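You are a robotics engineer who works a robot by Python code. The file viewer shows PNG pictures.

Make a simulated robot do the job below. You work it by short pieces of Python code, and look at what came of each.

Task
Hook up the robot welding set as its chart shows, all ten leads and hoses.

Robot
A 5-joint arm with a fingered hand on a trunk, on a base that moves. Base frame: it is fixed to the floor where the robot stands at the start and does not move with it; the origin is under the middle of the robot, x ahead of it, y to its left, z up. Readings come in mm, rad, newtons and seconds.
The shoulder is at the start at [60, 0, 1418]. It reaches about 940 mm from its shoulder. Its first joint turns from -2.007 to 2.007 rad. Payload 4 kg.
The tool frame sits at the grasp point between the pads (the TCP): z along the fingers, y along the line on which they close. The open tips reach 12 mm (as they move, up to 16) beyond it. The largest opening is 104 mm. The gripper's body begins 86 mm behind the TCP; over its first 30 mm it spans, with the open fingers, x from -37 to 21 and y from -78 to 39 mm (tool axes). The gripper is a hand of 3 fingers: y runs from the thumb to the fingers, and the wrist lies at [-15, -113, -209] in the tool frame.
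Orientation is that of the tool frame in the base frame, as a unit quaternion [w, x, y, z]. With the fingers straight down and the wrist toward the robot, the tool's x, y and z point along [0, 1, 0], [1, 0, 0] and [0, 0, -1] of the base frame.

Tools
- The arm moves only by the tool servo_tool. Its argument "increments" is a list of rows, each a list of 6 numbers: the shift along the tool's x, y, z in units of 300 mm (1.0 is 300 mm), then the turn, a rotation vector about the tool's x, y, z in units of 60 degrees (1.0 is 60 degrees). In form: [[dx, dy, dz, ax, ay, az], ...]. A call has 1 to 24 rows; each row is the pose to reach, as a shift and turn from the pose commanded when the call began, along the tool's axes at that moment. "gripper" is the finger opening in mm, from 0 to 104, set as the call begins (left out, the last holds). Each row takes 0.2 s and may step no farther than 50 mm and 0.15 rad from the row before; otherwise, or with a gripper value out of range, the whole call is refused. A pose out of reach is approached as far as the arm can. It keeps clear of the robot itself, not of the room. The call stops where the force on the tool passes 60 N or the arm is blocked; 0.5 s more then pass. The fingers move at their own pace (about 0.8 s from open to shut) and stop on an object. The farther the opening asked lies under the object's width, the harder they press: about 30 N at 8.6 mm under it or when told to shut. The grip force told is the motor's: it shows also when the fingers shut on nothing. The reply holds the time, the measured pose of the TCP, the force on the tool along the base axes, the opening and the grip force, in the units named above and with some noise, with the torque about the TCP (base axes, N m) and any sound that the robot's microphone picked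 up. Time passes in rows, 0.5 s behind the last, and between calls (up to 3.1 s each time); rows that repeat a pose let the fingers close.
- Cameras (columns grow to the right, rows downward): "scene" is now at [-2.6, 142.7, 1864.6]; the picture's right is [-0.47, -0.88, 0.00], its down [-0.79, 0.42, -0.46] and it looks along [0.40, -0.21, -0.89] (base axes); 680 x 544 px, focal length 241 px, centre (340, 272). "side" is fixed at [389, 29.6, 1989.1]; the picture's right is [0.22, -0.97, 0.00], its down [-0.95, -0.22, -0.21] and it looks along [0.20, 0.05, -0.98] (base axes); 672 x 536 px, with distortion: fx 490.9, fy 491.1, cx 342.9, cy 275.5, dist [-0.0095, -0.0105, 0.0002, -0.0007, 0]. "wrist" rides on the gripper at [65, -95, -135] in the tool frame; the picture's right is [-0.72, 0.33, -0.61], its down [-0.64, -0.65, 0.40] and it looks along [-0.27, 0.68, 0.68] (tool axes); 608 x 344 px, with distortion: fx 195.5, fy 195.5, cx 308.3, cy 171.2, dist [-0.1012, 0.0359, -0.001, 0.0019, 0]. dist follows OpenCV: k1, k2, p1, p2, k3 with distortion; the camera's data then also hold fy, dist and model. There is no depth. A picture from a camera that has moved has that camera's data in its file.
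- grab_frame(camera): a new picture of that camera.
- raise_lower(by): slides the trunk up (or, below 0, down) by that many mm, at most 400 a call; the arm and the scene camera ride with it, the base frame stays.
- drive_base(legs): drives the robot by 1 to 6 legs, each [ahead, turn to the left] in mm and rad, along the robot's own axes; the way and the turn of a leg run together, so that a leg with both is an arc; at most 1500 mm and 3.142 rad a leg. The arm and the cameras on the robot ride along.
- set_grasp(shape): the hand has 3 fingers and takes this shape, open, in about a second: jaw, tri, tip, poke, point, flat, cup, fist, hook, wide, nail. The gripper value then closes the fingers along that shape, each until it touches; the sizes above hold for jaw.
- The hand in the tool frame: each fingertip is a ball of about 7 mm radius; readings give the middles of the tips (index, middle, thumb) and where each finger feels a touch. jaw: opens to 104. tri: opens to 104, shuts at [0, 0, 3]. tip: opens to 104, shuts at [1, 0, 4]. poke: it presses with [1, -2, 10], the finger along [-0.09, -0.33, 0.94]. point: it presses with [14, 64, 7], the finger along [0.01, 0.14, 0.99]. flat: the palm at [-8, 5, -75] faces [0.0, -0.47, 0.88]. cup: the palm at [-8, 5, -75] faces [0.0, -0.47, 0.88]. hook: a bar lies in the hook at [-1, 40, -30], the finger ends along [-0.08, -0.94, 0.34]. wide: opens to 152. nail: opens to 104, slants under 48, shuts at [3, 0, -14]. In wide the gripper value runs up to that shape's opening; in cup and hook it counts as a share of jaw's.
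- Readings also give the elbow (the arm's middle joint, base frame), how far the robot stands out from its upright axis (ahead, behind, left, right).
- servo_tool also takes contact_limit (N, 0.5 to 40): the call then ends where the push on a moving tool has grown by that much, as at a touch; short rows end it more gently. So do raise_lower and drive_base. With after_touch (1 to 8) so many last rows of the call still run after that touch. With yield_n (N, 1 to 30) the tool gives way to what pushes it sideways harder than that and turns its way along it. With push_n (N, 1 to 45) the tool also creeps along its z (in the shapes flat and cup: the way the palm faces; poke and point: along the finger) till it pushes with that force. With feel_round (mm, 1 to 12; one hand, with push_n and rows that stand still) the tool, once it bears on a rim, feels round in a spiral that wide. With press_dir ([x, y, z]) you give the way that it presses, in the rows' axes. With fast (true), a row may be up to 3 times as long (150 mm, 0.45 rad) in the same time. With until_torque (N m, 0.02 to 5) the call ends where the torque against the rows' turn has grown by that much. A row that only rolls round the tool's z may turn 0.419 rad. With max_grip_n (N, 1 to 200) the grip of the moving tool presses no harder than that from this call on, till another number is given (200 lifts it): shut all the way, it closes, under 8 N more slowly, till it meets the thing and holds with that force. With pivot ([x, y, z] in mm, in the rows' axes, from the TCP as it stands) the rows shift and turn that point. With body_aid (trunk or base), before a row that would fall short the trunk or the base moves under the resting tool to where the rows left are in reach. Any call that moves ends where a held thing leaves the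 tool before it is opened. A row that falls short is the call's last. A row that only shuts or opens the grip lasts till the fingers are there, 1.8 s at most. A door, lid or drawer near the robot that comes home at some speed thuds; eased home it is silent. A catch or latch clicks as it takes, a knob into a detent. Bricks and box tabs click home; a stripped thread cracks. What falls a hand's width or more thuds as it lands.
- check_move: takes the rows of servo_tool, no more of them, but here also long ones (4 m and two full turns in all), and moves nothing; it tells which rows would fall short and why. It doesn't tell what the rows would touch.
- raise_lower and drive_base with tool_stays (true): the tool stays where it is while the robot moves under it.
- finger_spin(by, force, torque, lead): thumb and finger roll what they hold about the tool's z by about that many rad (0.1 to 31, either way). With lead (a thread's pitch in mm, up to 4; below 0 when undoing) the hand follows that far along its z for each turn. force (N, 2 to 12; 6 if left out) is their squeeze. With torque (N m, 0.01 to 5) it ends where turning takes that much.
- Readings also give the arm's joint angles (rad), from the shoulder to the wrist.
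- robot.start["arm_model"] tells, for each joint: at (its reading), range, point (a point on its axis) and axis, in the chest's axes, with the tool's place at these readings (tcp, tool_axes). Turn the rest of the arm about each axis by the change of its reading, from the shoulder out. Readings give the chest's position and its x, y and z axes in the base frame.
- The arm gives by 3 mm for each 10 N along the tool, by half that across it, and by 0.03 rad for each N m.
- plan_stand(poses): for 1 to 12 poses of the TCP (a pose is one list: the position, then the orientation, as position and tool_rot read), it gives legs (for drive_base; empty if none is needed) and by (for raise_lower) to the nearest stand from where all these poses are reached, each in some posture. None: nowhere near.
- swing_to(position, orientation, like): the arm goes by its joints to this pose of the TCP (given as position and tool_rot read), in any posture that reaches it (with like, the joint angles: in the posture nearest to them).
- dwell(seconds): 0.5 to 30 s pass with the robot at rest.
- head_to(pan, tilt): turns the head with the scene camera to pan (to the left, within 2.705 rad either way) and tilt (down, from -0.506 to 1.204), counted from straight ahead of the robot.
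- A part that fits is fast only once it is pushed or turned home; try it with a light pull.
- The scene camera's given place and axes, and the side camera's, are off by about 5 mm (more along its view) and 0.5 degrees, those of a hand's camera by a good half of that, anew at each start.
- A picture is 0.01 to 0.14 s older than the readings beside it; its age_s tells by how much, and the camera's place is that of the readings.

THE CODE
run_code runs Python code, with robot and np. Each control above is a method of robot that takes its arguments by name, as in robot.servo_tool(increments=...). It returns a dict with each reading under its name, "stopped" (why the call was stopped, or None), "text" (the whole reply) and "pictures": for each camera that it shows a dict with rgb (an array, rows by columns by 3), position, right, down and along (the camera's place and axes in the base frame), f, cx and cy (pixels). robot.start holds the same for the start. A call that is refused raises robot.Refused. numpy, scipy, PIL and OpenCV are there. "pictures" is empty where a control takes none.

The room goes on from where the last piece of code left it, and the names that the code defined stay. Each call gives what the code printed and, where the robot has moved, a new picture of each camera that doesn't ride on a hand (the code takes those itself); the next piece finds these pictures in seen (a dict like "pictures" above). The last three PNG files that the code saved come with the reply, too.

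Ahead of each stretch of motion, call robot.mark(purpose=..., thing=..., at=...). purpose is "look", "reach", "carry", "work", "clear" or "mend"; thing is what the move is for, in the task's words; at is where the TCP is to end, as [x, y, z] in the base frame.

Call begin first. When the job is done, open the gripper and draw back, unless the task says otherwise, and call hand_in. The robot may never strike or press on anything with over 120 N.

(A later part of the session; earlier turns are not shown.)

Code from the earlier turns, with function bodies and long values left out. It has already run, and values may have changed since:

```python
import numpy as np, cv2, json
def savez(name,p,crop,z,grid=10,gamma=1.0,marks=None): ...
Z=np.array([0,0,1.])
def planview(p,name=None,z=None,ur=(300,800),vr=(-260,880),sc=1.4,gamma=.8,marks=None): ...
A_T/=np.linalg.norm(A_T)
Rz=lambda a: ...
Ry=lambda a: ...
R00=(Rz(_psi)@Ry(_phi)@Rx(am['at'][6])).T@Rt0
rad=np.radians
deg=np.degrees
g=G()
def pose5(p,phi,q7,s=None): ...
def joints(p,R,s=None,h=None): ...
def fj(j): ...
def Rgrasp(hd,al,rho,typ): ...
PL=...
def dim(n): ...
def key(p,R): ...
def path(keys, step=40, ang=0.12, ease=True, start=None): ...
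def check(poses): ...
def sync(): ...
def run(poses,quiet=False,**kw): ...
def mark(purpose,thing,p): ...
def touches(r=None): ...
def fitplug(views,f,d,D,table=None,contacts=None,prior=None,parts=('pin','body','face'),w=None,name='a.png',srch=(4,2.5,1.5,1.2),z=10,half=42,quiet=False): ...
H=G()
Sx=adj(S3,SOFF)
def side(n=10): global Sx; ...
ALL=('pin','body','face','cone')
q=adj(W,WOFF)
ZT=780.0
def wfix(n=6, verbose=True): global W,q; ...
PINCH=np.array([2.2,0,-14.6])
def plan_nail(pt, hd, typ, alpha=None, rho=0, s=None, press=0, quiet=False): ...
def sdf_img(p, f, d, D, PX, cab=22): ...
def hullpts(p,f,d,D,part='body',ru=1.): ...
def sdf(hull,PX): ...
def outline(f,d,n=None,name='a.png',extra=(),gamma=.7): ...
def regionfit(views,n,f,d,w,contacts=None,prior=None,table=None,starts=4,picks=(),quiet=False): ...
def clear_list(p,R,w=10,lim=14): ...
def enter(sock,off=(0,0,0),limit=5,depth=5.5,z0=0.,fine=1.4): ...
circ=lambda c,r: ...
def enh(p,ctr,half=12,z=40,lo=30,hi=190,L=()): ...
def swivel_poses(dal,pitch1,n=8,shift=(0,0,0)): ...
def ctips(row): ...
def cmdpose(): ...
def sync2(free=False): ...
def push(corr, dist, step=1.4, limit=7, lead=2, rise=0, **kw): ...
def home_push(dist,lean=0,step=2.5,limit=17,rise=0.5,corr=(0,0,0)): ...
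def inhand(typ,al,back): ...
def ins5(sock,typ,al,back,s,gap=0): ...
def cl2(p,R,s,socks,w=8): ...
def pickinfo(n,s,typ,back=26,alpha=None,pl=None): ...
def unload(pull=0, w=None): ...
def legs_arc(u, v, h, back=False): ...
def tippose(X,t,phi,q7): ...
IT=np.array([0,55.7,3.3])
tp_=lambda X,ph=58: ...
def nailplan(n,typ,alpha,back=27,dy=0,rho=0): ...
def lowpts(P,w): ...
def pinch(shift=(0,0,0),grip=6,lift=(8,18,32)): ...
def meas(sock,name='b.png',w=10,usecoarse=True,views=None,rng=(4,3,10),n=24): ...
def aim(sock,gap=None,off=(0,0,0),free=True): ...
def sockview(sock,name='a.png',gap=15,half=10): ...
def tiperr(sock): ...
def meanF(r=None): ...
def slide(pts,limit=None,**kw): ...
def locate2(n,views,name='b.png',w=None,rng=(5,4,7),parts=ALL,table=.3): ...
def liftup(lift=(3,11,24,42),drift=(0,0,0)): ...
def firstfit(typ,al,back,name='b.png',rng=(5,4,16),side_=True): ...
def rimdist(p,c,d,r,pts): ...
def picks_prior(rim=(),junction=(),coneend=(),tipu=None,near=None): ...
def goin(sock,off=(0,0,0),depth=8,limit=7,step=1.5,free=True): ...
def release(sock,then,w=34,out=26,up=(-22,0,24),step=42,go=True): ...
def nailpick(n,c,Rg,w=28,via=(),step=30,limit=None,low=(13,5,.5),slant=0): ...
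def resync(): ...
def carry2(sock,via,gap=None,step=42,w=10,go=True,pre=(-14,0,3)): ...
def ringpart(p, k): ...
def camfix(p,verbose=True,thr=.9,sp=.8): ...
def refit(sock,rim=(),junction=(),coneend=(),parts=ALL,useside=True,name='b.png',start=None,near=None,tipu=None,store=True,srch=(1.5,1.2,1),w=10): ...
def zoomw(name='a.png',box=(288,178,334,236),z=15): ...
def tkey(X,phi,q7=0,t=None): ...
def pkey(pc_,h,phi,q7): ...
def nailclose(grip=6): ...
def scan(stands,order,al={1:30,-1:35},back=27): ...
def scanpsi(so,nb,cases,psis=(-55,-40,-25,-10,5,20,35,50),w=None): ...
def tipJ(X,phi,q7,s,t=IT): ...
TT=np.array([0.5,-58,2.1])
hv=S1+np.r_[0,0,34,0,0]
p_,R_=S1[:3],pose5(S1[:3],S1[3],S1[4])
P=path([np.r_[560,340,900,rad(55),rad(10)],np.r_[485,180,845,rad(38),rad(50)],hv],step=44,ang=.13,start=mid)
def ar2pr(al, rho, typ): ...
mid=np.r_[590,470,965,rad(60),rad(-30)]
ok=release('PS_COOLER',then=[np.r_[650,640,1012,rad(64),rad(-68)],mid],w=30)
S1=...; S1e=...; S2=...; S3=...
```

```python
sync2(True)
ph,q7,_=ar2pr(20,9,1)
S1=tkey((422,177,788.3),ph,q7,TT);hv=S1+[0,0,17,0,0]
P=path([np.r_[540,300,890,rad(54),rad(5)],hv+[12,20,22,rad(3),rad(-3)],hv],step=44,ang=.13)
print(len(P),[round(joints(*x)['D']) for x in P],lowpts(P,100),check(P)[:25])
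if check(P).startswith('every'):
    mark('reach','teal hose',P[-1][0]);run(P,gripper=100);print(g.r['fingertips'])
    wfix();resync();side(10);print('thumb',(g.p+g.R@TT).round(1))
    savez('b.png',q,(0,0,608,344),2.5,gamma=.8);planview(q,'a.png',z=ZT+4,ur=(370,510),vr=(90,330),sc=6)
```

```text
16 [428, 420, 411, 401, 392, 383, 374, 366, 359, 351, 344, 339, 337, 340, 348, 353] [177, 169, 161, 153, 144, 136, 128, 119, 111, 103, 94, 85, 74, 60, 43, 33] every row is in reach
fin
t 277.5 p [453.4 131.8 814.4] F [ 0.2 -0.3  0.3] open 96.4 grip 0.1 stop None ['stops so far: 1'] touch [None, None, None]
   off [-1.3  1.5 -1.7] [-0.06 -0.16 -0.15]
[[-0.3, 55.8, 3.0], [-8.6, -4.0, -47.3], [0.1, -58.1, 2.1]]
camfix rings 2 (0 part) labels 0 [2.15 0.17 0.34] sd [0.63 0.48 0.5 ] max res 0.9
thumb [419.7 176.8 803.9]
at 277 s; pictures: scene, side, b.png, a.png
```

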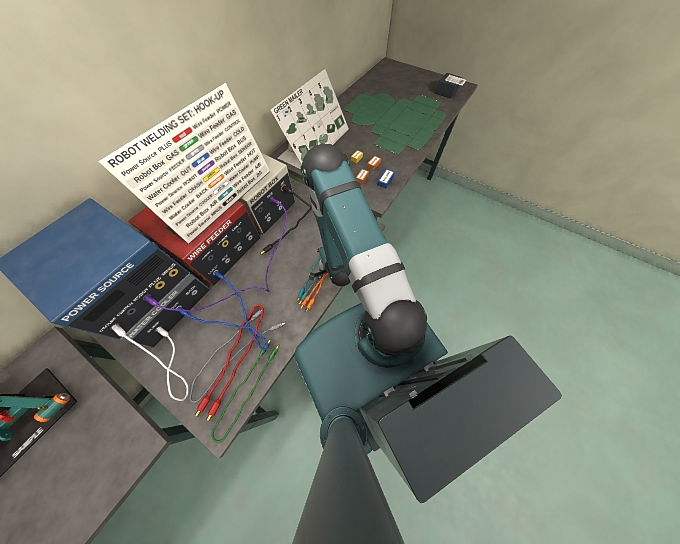

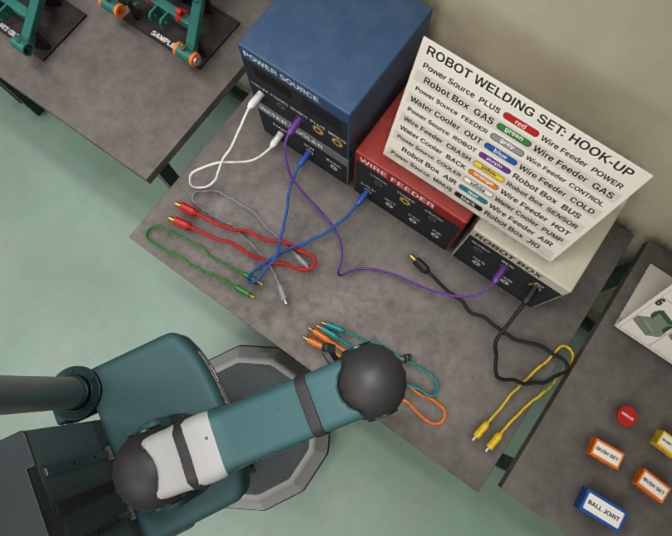

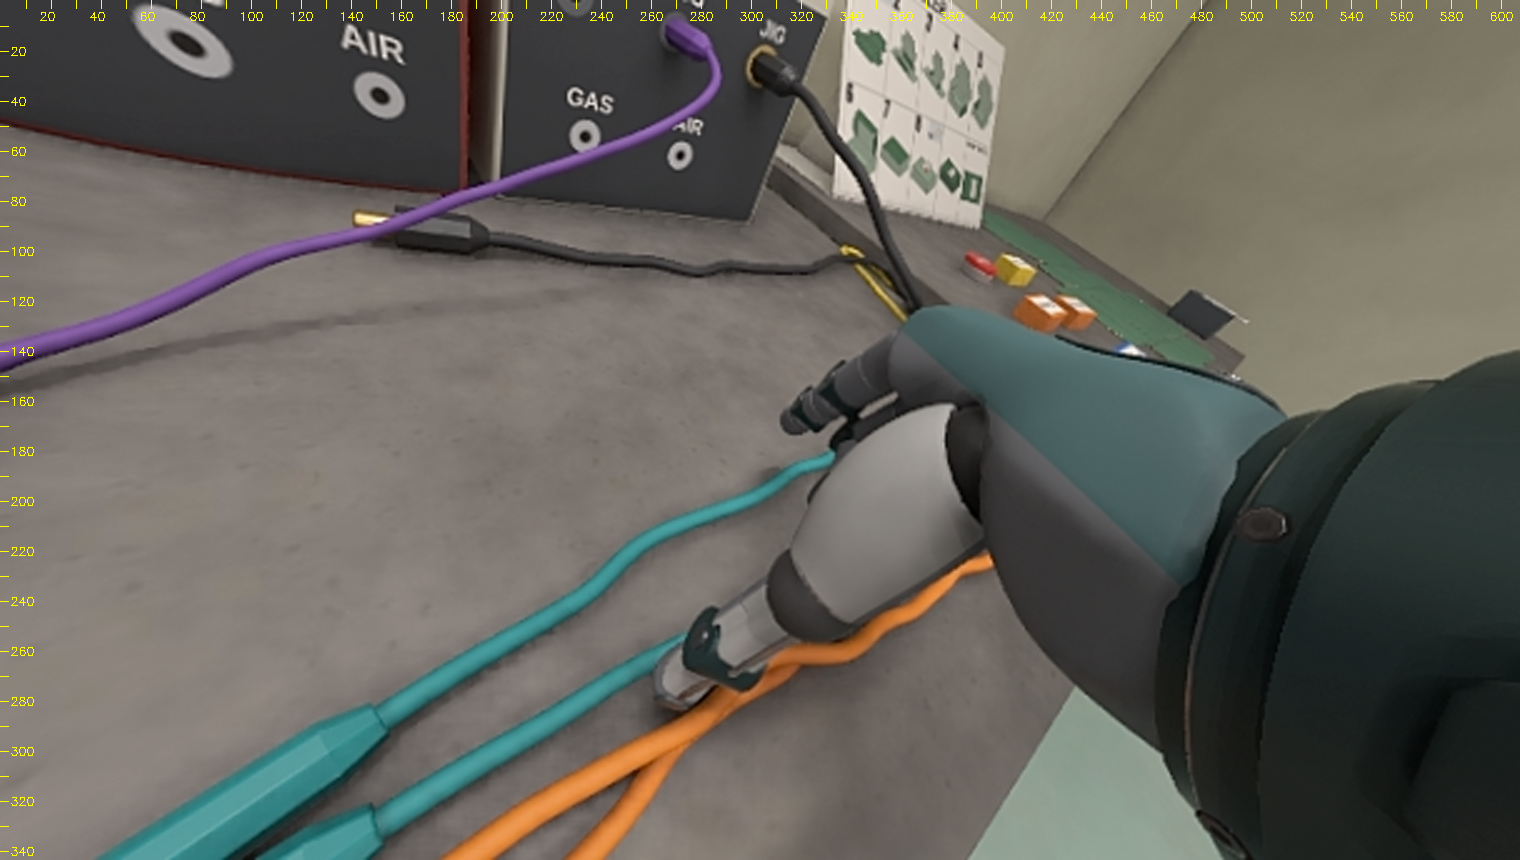

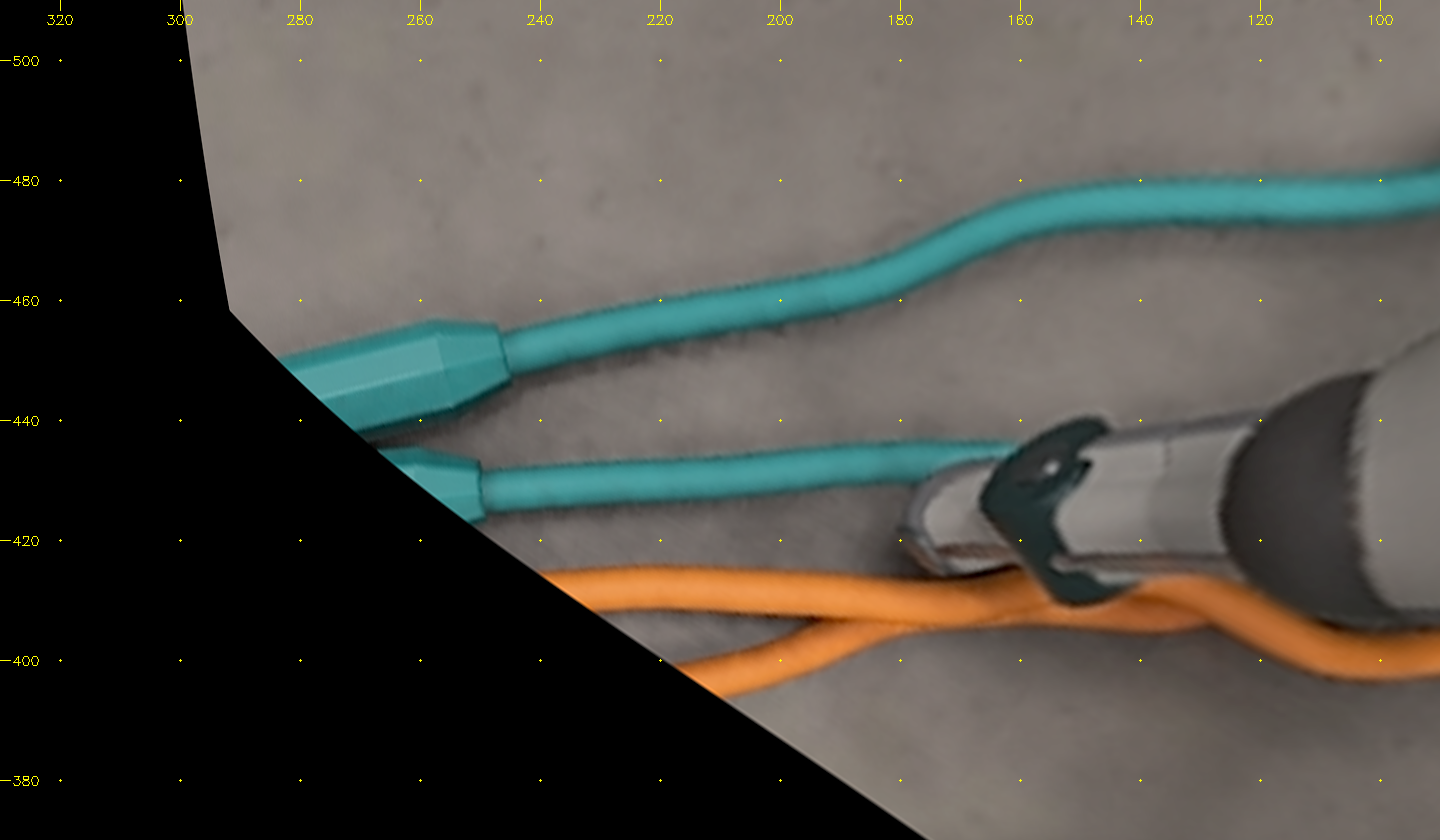

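```python
P=path([tkey((422,177,793),ph,q7,TT),tkey((425,176.5,788.3),ph,q7,TT)],step=7,ease=False)
P+=path([tkey((470,170,788.3),ph,q7,TT),tkey((538,166,788.3),ph,q7,TT)],step=15,start=tkey((425,176.5,788.3),ph,q7,TT))
print(len(P),check(P)[:25])
mark('work','teal hose',P[-1][0]);run(P);wfix();resync();side(10);print('thumb',(g.p+g.R@TT).round(1))
savez('b.png',q,(0,0,608,344),2.5,gamma=.8);planview(Sx,'a.png',z=ZT+4,ur=(350,650),vr=(-90,350),sc=3.2)
```

```text
13 every row is in reach
fin
t 280.7 p [575.9 125.1 798.8] F [-0.3  0.5  2.4] open 98.8 grip 0.0 stop None ['stops so far: 1'] touch [None, None, None]
   off [ 0.   1.8 -0.3] [0.3  0.42 0.05]
camfix rings 3 (0 part) labels 1 [ 0.75 -0.12 -0.66] sd [0.27 0.22 0.21] max res 0.6
thumb [537.3 167.6 789.3]
at 281 s; pictures: scene, side, b.png, a.png
```

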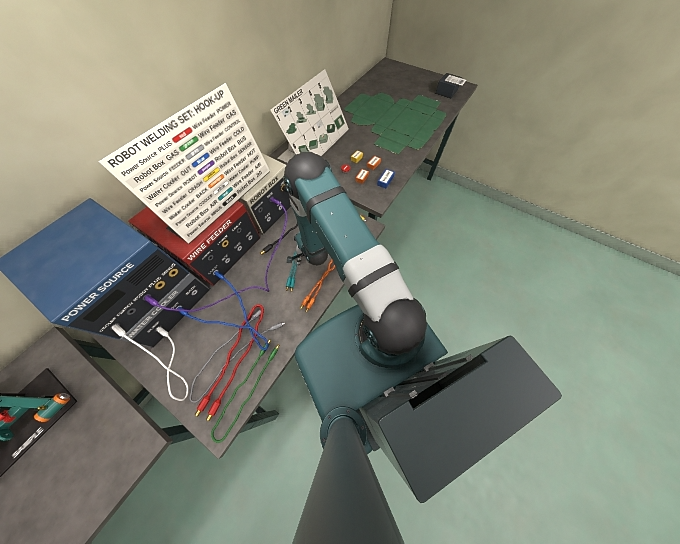

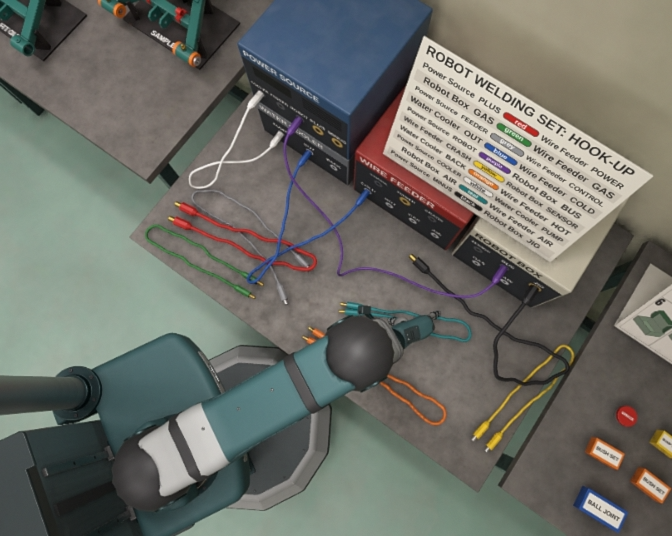

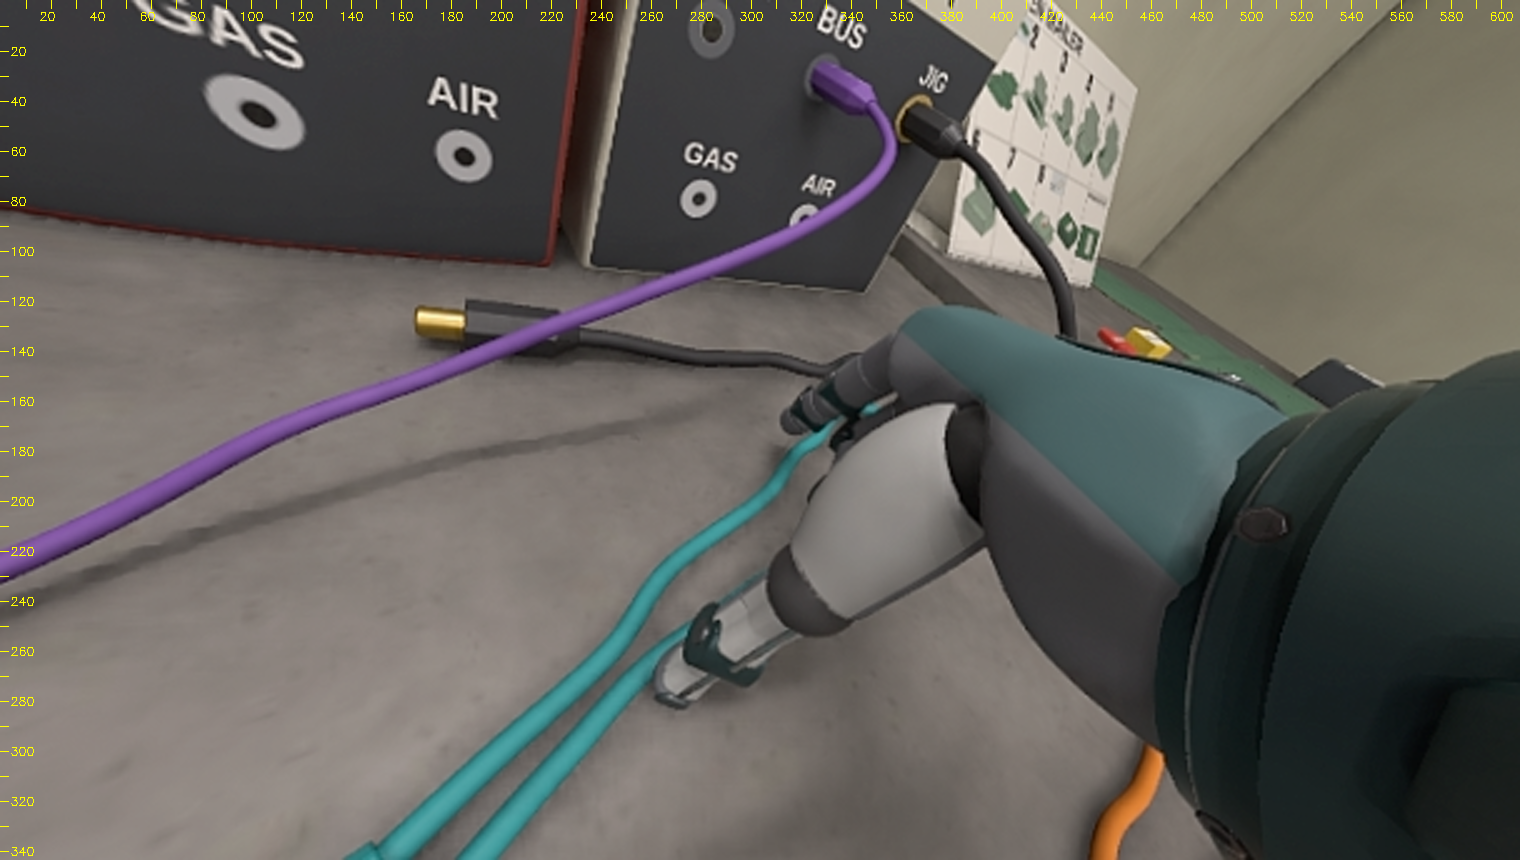

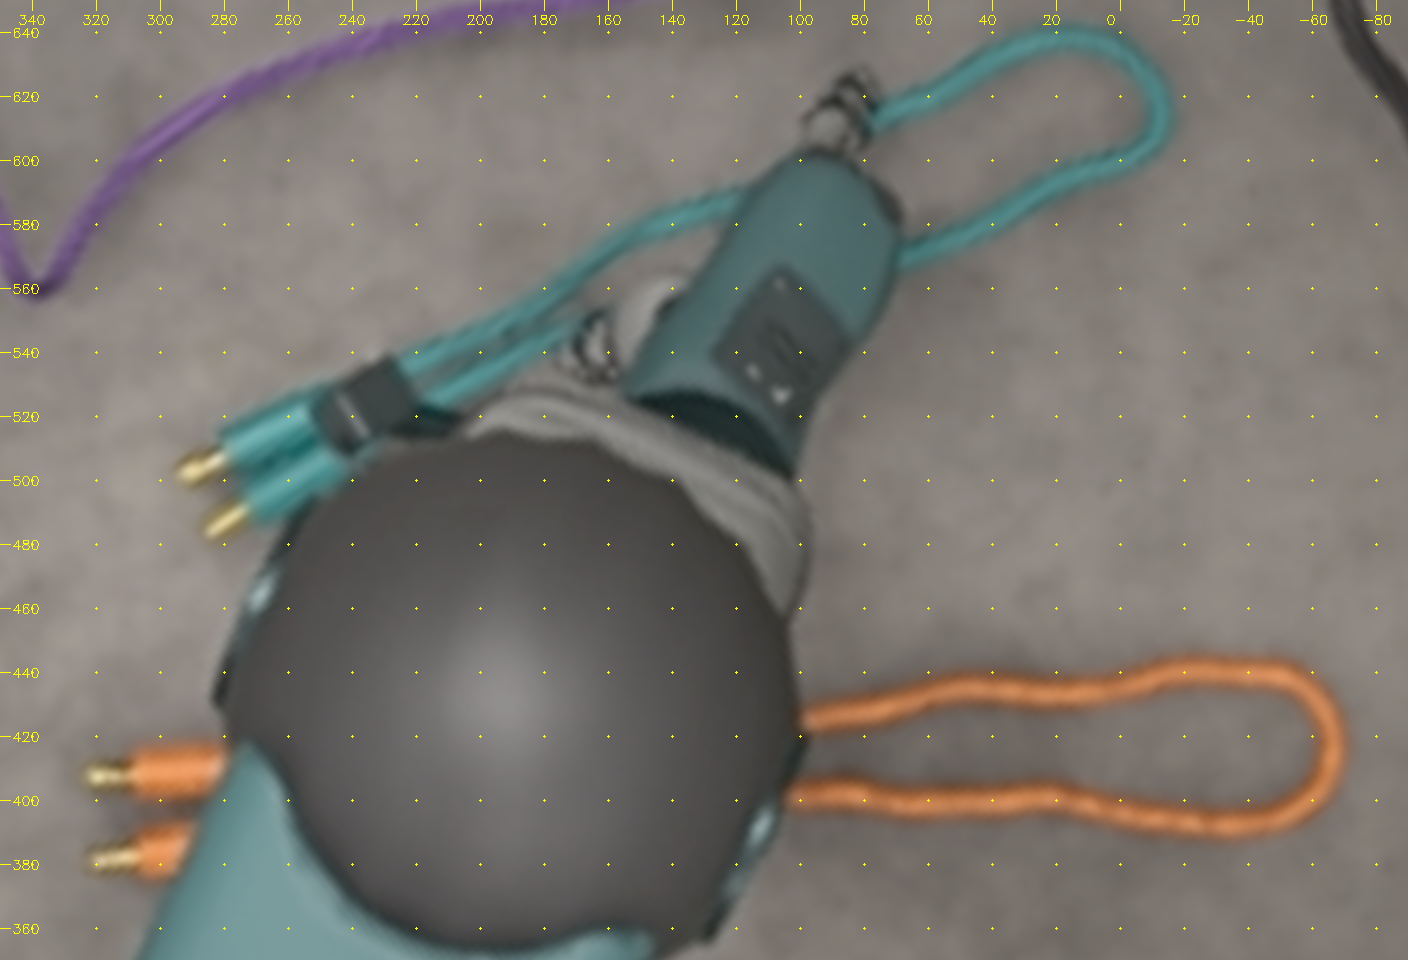

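```python
tail=np.array([411,262.])
def arcpt(rho_,b,z=788.6):return (tail[0]+rho_*np.cos(rad(b)),tail[1]+rho_*np.sin(rad(b)),z)
T_=lambda X,dp=0:tkey(X,ph+dp,q7,TT)
ks=[T_((532,169,797)),T_((505,200,813)),T_((420,298,812)),T_((396,315,800)),T_((395,316,790.5))]
P=path(ks,step=30)
ks2=[T_(arcpt(55,b)) for b in(102,85,68,50)]
P+=path(ks2,step=11,start=ks[-1],ease=False)
c,Rg=plan_nail(tail+17*np.array([np.cos(rad(38)),np.sin(rad(38))]),rad(38),1,32);kg=key(c,Rg)
P+=path([T_(arcpt(54,58,800)),kg+[0,0,30,0,0]],step=20,start=ks2[-1])
print(len(P),[round(joints(*x)['D']) for x in P],check(P)[:25])
print([tuple((p_+R_@TT).round().tolist()) for p_,R_ in P[-9:]],[tuple((p_+R_@IT).round().tolist()) for p_,R_ in P[-9:]])
```

```text
alpha 32.0 turn 2.0 D341 r173 radial-15 j1 14 j2 1.40 j4 2.34 j6 -1.43 roll46 pitch43 TCP [428.9 276.2 775.5]
23 [434, 411, 392, 375, 360, 346, 332, 319, 318, 325, 332, 337, 343, 349, 354, 359, 352, 340, 332, 326, 321, 317, 316] every row is in reach
fin
[(439.0, 310.0, 789.0), (446.0, 304.0, 789.0), (443.0, 306.0, 796.0), (431.0, 309.0, 800.0), (419.0, 312.0, 802.0), (410.0, 316.0, 803.0), (401.0, 319.0, 803.0), (395.0, 321.0, 804.0), (393.0, 322.0, 804.0)] [(534.0, 249.0, 805.0), (541.0, 243.0, 805.0), (538.0, 245.0, 812.0), (525.0, 246.0, 816.0), (509.0, 243.0, 814.0), (494.0, 240.0, 811.0), (481.0, 237.0, 807.0), (471.0, 236.0, 804.0), (466.0, 235.0, 803.0)]
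at 281 s; pictures: scene, side
```

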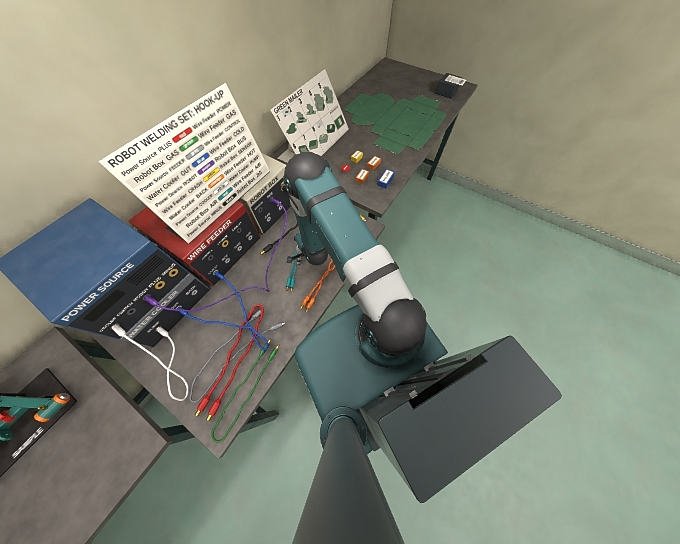

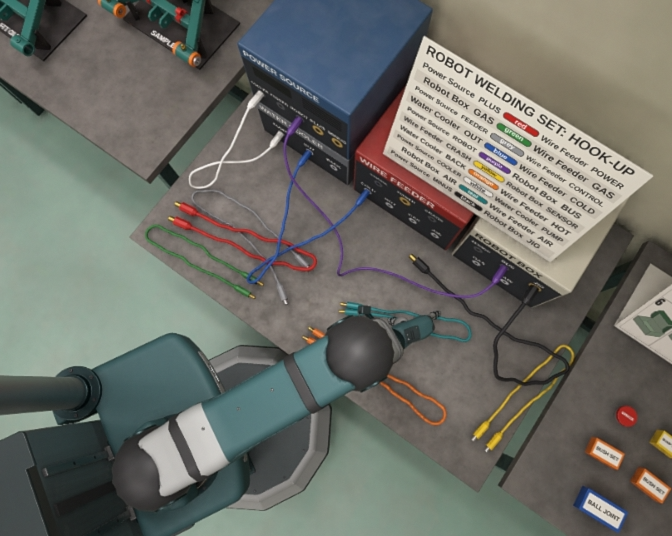

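```python
T_=lambda X,dp=-3:tkey(X,ph+dp,q7,TT)
ks=[T_((532,169,797),0),T_((505,200,813),-1),T_((420,298,812)),T_((396,315,800)),T_((395,316,791))]
P=path(ks,step=30)
ks2=[T_(arcpt(55,b,789.6)) for b in(102,85,68,50)]
P+=path(ks2,step=11,start=ks[-1],ease=False)
P+=path([T_(arcpt(54,58,801)),kg+[0,0,33,0,0]],step=22,start=ks2[-1])
ck=check(P);print(len(P),ck[:25])
if ck.startswith('every'):
    mark('work','orange hose',P[-1][0]);run(P);wfix();resync();side(10)
    savez('b.png',q,(0,0,608,344),2.5,gamma=.8);planview(q,'a.png',ur=(350,540),vr=(190,370),sc=5)
```

```text
23 every row is in reach
fin
t 285.7 p [430.5 276.6 807. ] F [ 0.3  0.  -0.3] open 99.1 grip 0.2 stop None ['stops so far: 1'] touch [None, None, None]
   off [ 1.6  0.3 -1.4] [ 0.17  0.08 -0.04]
camfix rings 3 (0 part) labels 3 [ 0.68  0.5  -0.05] sd [0.4  0.45 0.48] max res 1.0
at 286 s; pictures: scene, side, b.png, a.png
```

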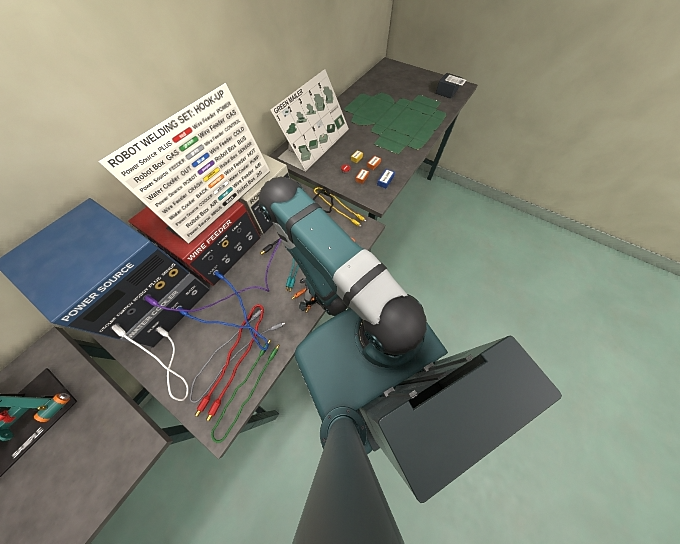

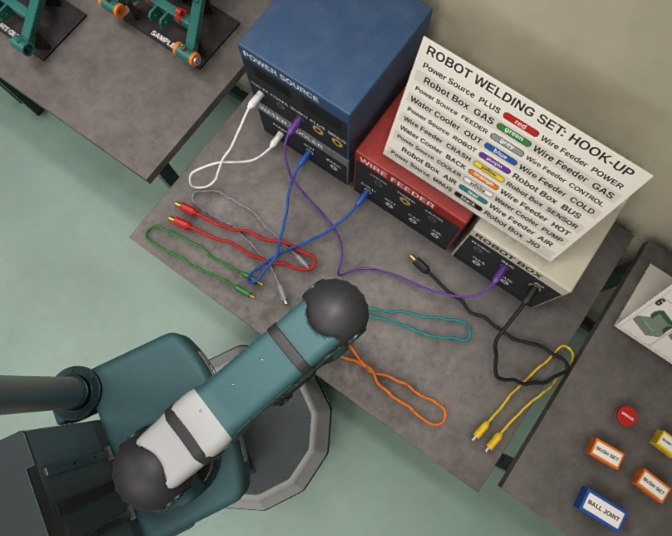

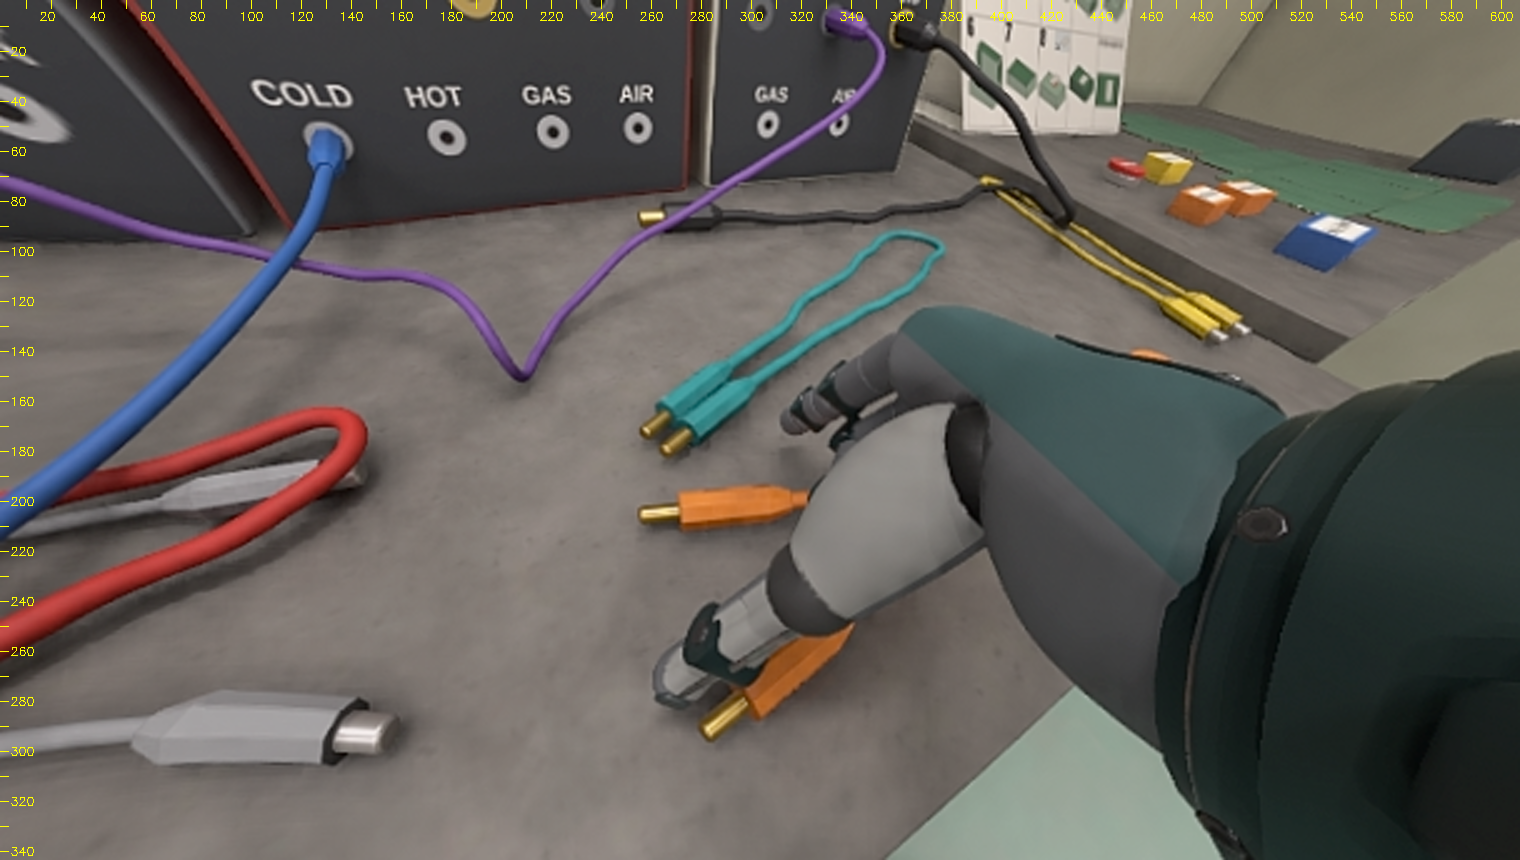

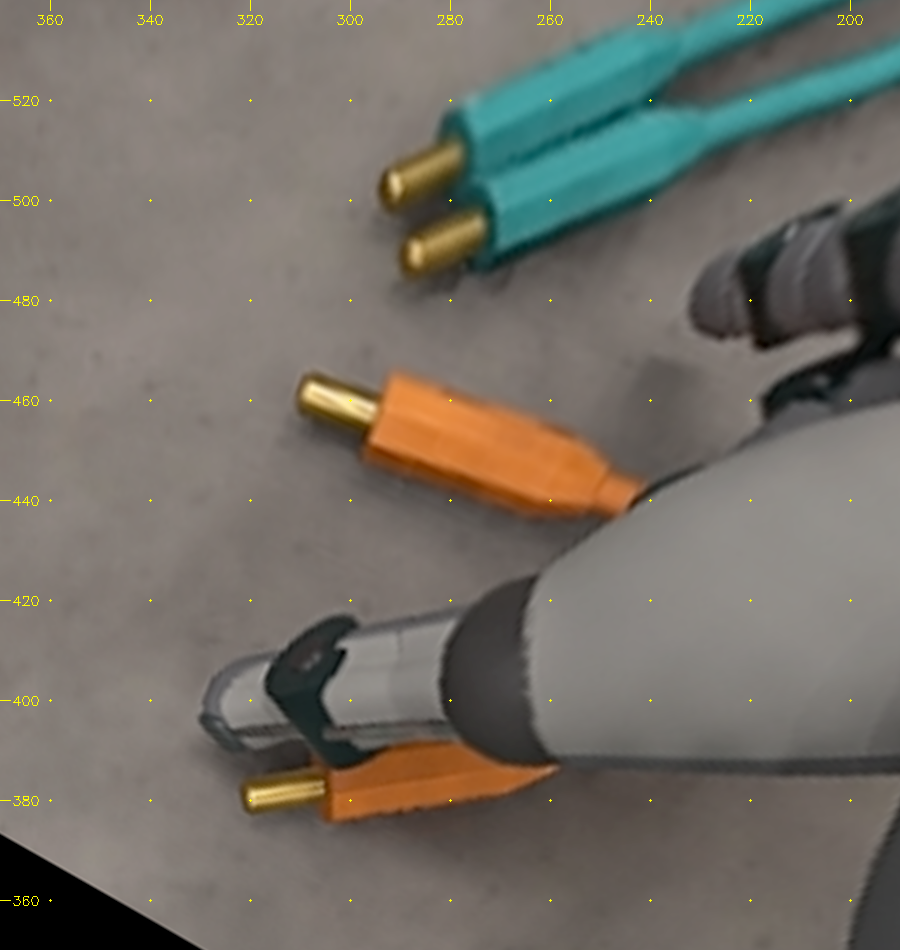

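```python
PL['orange1']=(457,295,73)
f,d=locate2('orange1',[q],name='c.png',w=100,rng=(4,3,6));print(PL['orange1'])
c,Rg=nailplan('orange1',1,31,26)
r=nailpick('orange1',c,Rg,w=28,step=20)
if r is not None and 9<r['gripper_width']<18:
    liftup(drift=(5,8,0));H.tilt=0;firstfit(1,29,26,side_=False)
    savez('a.png',q,(0,0,608,344),2.5,gamma=.8)
```

```text
face [457.5 294.9 786.9] heading 72.1 pitch -0.2 rb 7.1 n [76] rms 0.57 sd [0.2 0.2 0.2 0.4 0.5 0.1]
(np.float64(457.46137687911545), np.float64(294.8889338296049), np.float64(72.10580653181131))
alpha 31.0 turn -30.6 D354 r200 radial-14 j1 14 j2 1.36 j4 2.29 j6 -1.33 roll45 pitch43 TCP [453.7 273.9 775.4]
t 287.1 p [453.7 273.7 776.2] F [ 1.  -0.5  2. ] open 30.8 grip 27.3 stop None ['stops so far: 1'] touch [None, [-11.1, 3.8, -24.1], None]
  at table F [ 1.  -0.5  2. ] z 776.2 plan 775.4 [None, array([-11.1,   3.8, -24.1]), None]
t 288.0 p [453.6 273.9 774.9] F [-0.7 -0.4  1.7] open 29.7 grip 0.0 stop None ['mean force: [-0.58, -0.15, 1.58]', 'stops so far: 1'] touch [None, [-9.7, 2.4, -23.0], None]
  pressed F [-0.5 -0.4  1.6] z 774.9
ODD TOUCH
at 288 s; pictures: scene, side, c.png
```

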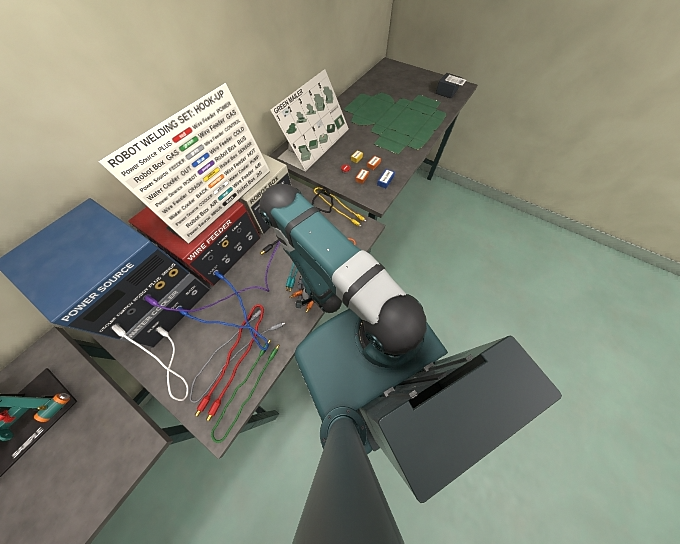

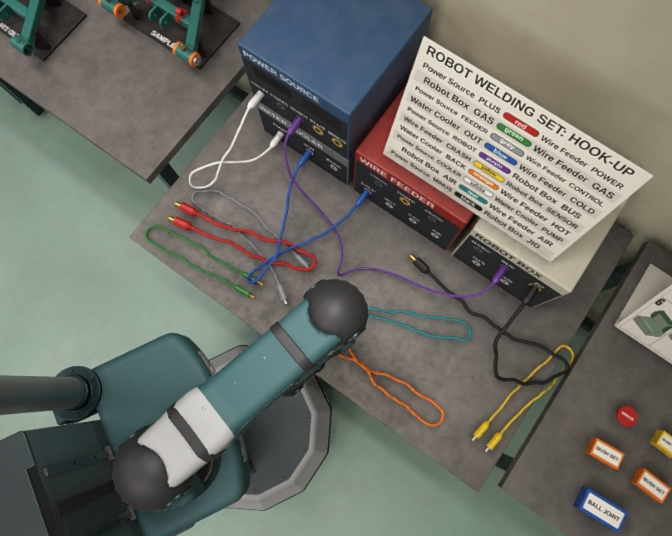

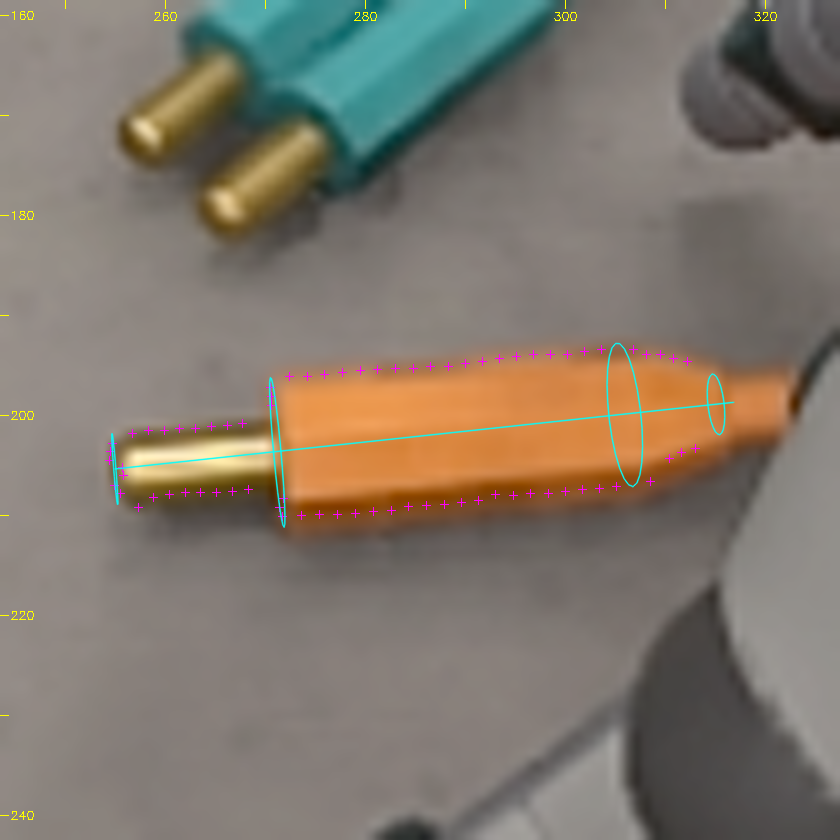

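```python
wfix();print(g.r['fingertips'],g.p)
savez('a.png',q,(230,130,370,270),7,gamma=.8)
f,d=locate2('orange1',[q],name='c.png',w=28,rng=(4,3,10));pp=g.p+g.R@PINCH;print('back',(f-pp)@d,'lat',(pp-f)@np.cross(Z,d),'pinch z',pp[2])
```

```text
camfix rings 3 (0 part) labels 2 [ 1.38 -0.18 -0.4 ] sd [0.42 0.45 0.53] max res 1.1
[[1.4, 21.7, -14.0], [-9.0, -3.7, -47.1], [2.3, -21.9, -14.9]] [452.866 272.837 775.482]
face [465.  296.1 787. ] heading 60.6 pitch 0.1 rb 7.8 n [52] rms 0.73 sd [0.2 0.2 0.2 0.5 0.5 0.1]
back 31.488061379943804 lat 0.9622574028768226 pinch z 789.1527300190307
at 288 s; pictures: a.png, c.png
```

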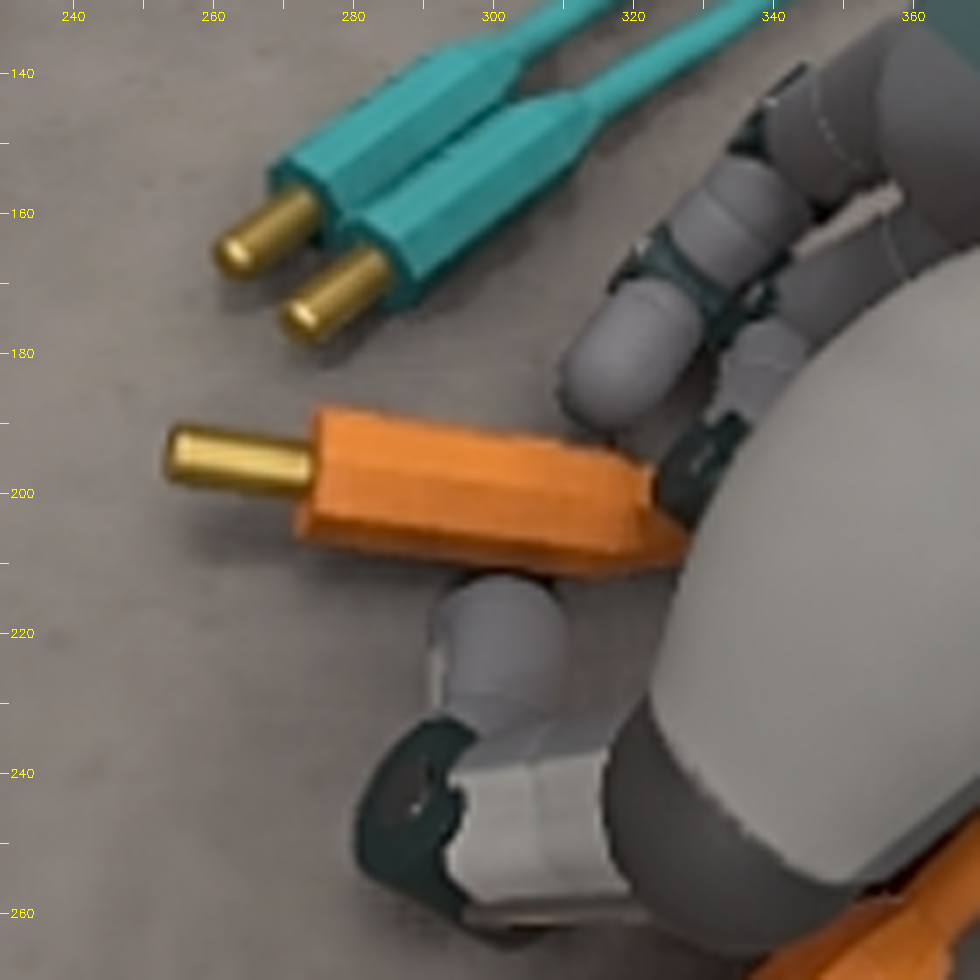

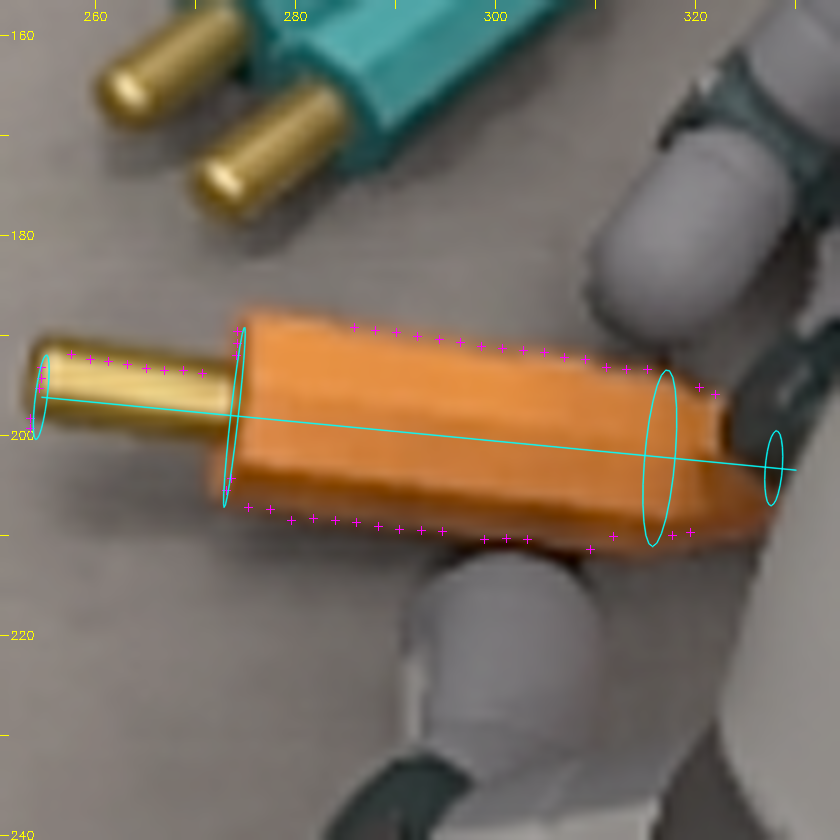

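```python
D_=dim('orange1')
d0=d*np.cos(rad(8))+Z*np.sin(rad(8));f0=f+Z*5-d*1.5
def pr(f_,d_):
    rear=f_-36*d_;return np.array([(rear[2]-ZT-7.3)/.4])
f2,d2=fitplug([q],f0,d0,D_,w=28,srch=(2,1.5,1.2,1),parts=ALL,name='c.png',table=None)
print('back',(f2-pp)@d2,(f2-36*d2))
```

```text
face [464.5 295.3 792.2] heading 59.4 pitch 4.2 rb 6.1 n [57] rms 0.81 sd [1.6 0.6 2.4 2.7 3.7 0.2]
back 30.736176398010837 [446.179 264.453 789.511]
at 288 s; pictures: c.png
```

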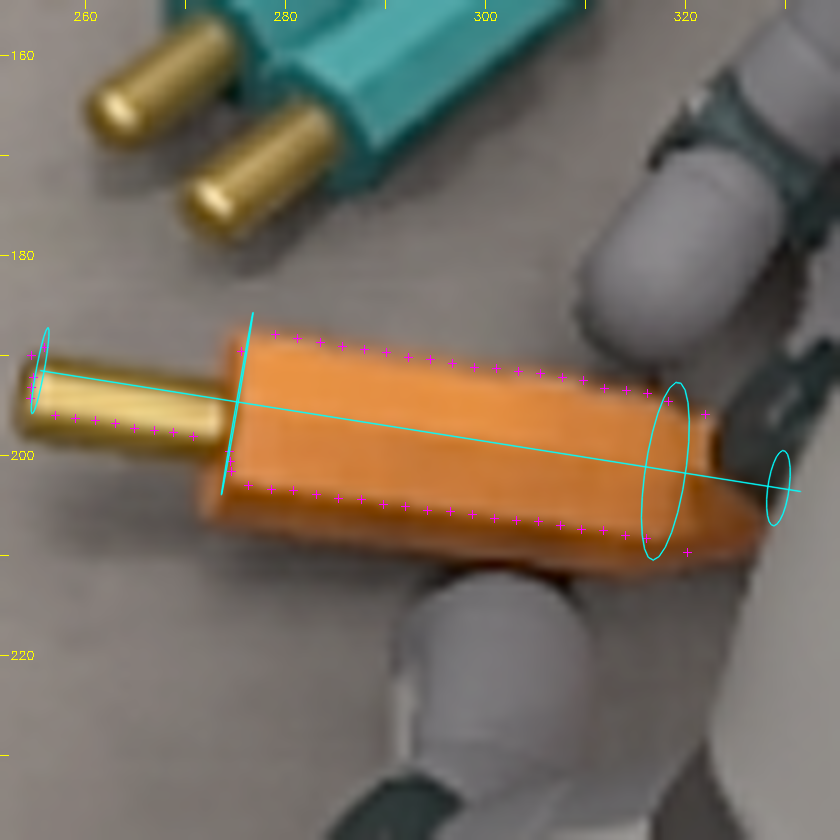

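```python
pd=[float(x) for x in g.cR.T@-Z]
r=run([(g.cp,g.cR)]*4,gripper=0,max_grip_n=6,push_n=3,press_dir=pd);sync2();print(r['fingertips'])
wfix();savez('c.png',q,(230,130,370,270),7,gamma=.8)
tt=touches()
if 9<r['gripper_width']<18 and tt[0] is not None and tt[2] is not None:
    liftup(drift=(5,8,0));H.tilt=0;firstfit(1,24,30,side_=False)
    savez('a.png',q,(230,130,370,270),7,gamma=.8)
```

```text
t 290.3 p [454.  274.  774.1] F [-0.5 -0.7  3.4] open 10.7 grip 5.8 stop None ['mean force: [-1.02, -0.9, 3.74]', 'stops so far: 1'] touch [[3.6, 6.3, -14.3], None, [3.8, -10.6, -11.3]]
[[4.3, 10.8, -14.1], [-8.1, -3.5, -57.4], [3.7, -14.2, -14.8]]
camfix rings 3 (0 part) labels 2 [0.75 0.95 0.03] sd [0.38 0.48 0.47] max res 0.9
t 291.9 p [459.7 281.6 814.5] F [-0.8  0.6 -0.5] open 7.5 grip 30.5 stop None ['stops so far: 1'] touch [[2.9, 6.4, -14.8], None, [3.3, -8.9, -14.2]]
   off [ 0.7 -0.5 -0.7] [-0.1   0.24 -0.09]
[[2.3, 10.9, -14.1], [-7.7, -2.5, -58.4], [3.1, -12.5, -14.8]]
camfix rings 4 (0 part) labels 3 [ 0.72  1.19 -1.65] sd [0.32 0.34 0.33] max res 0.7
face [474.3 302.6 832.1] heading 47.5 pitch 4.2 rb 7.8 n [62] rms 0.56 sd [0.6 0.3 0.9 1.2 1.6 0.1]
in hand [31.3 -3.8 -1.2] [ 0.891 -0.082  0.446] alpha 26.5 back 31.3
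at 292 s; pictures: scene, side, c.png, b.png, a.png
```

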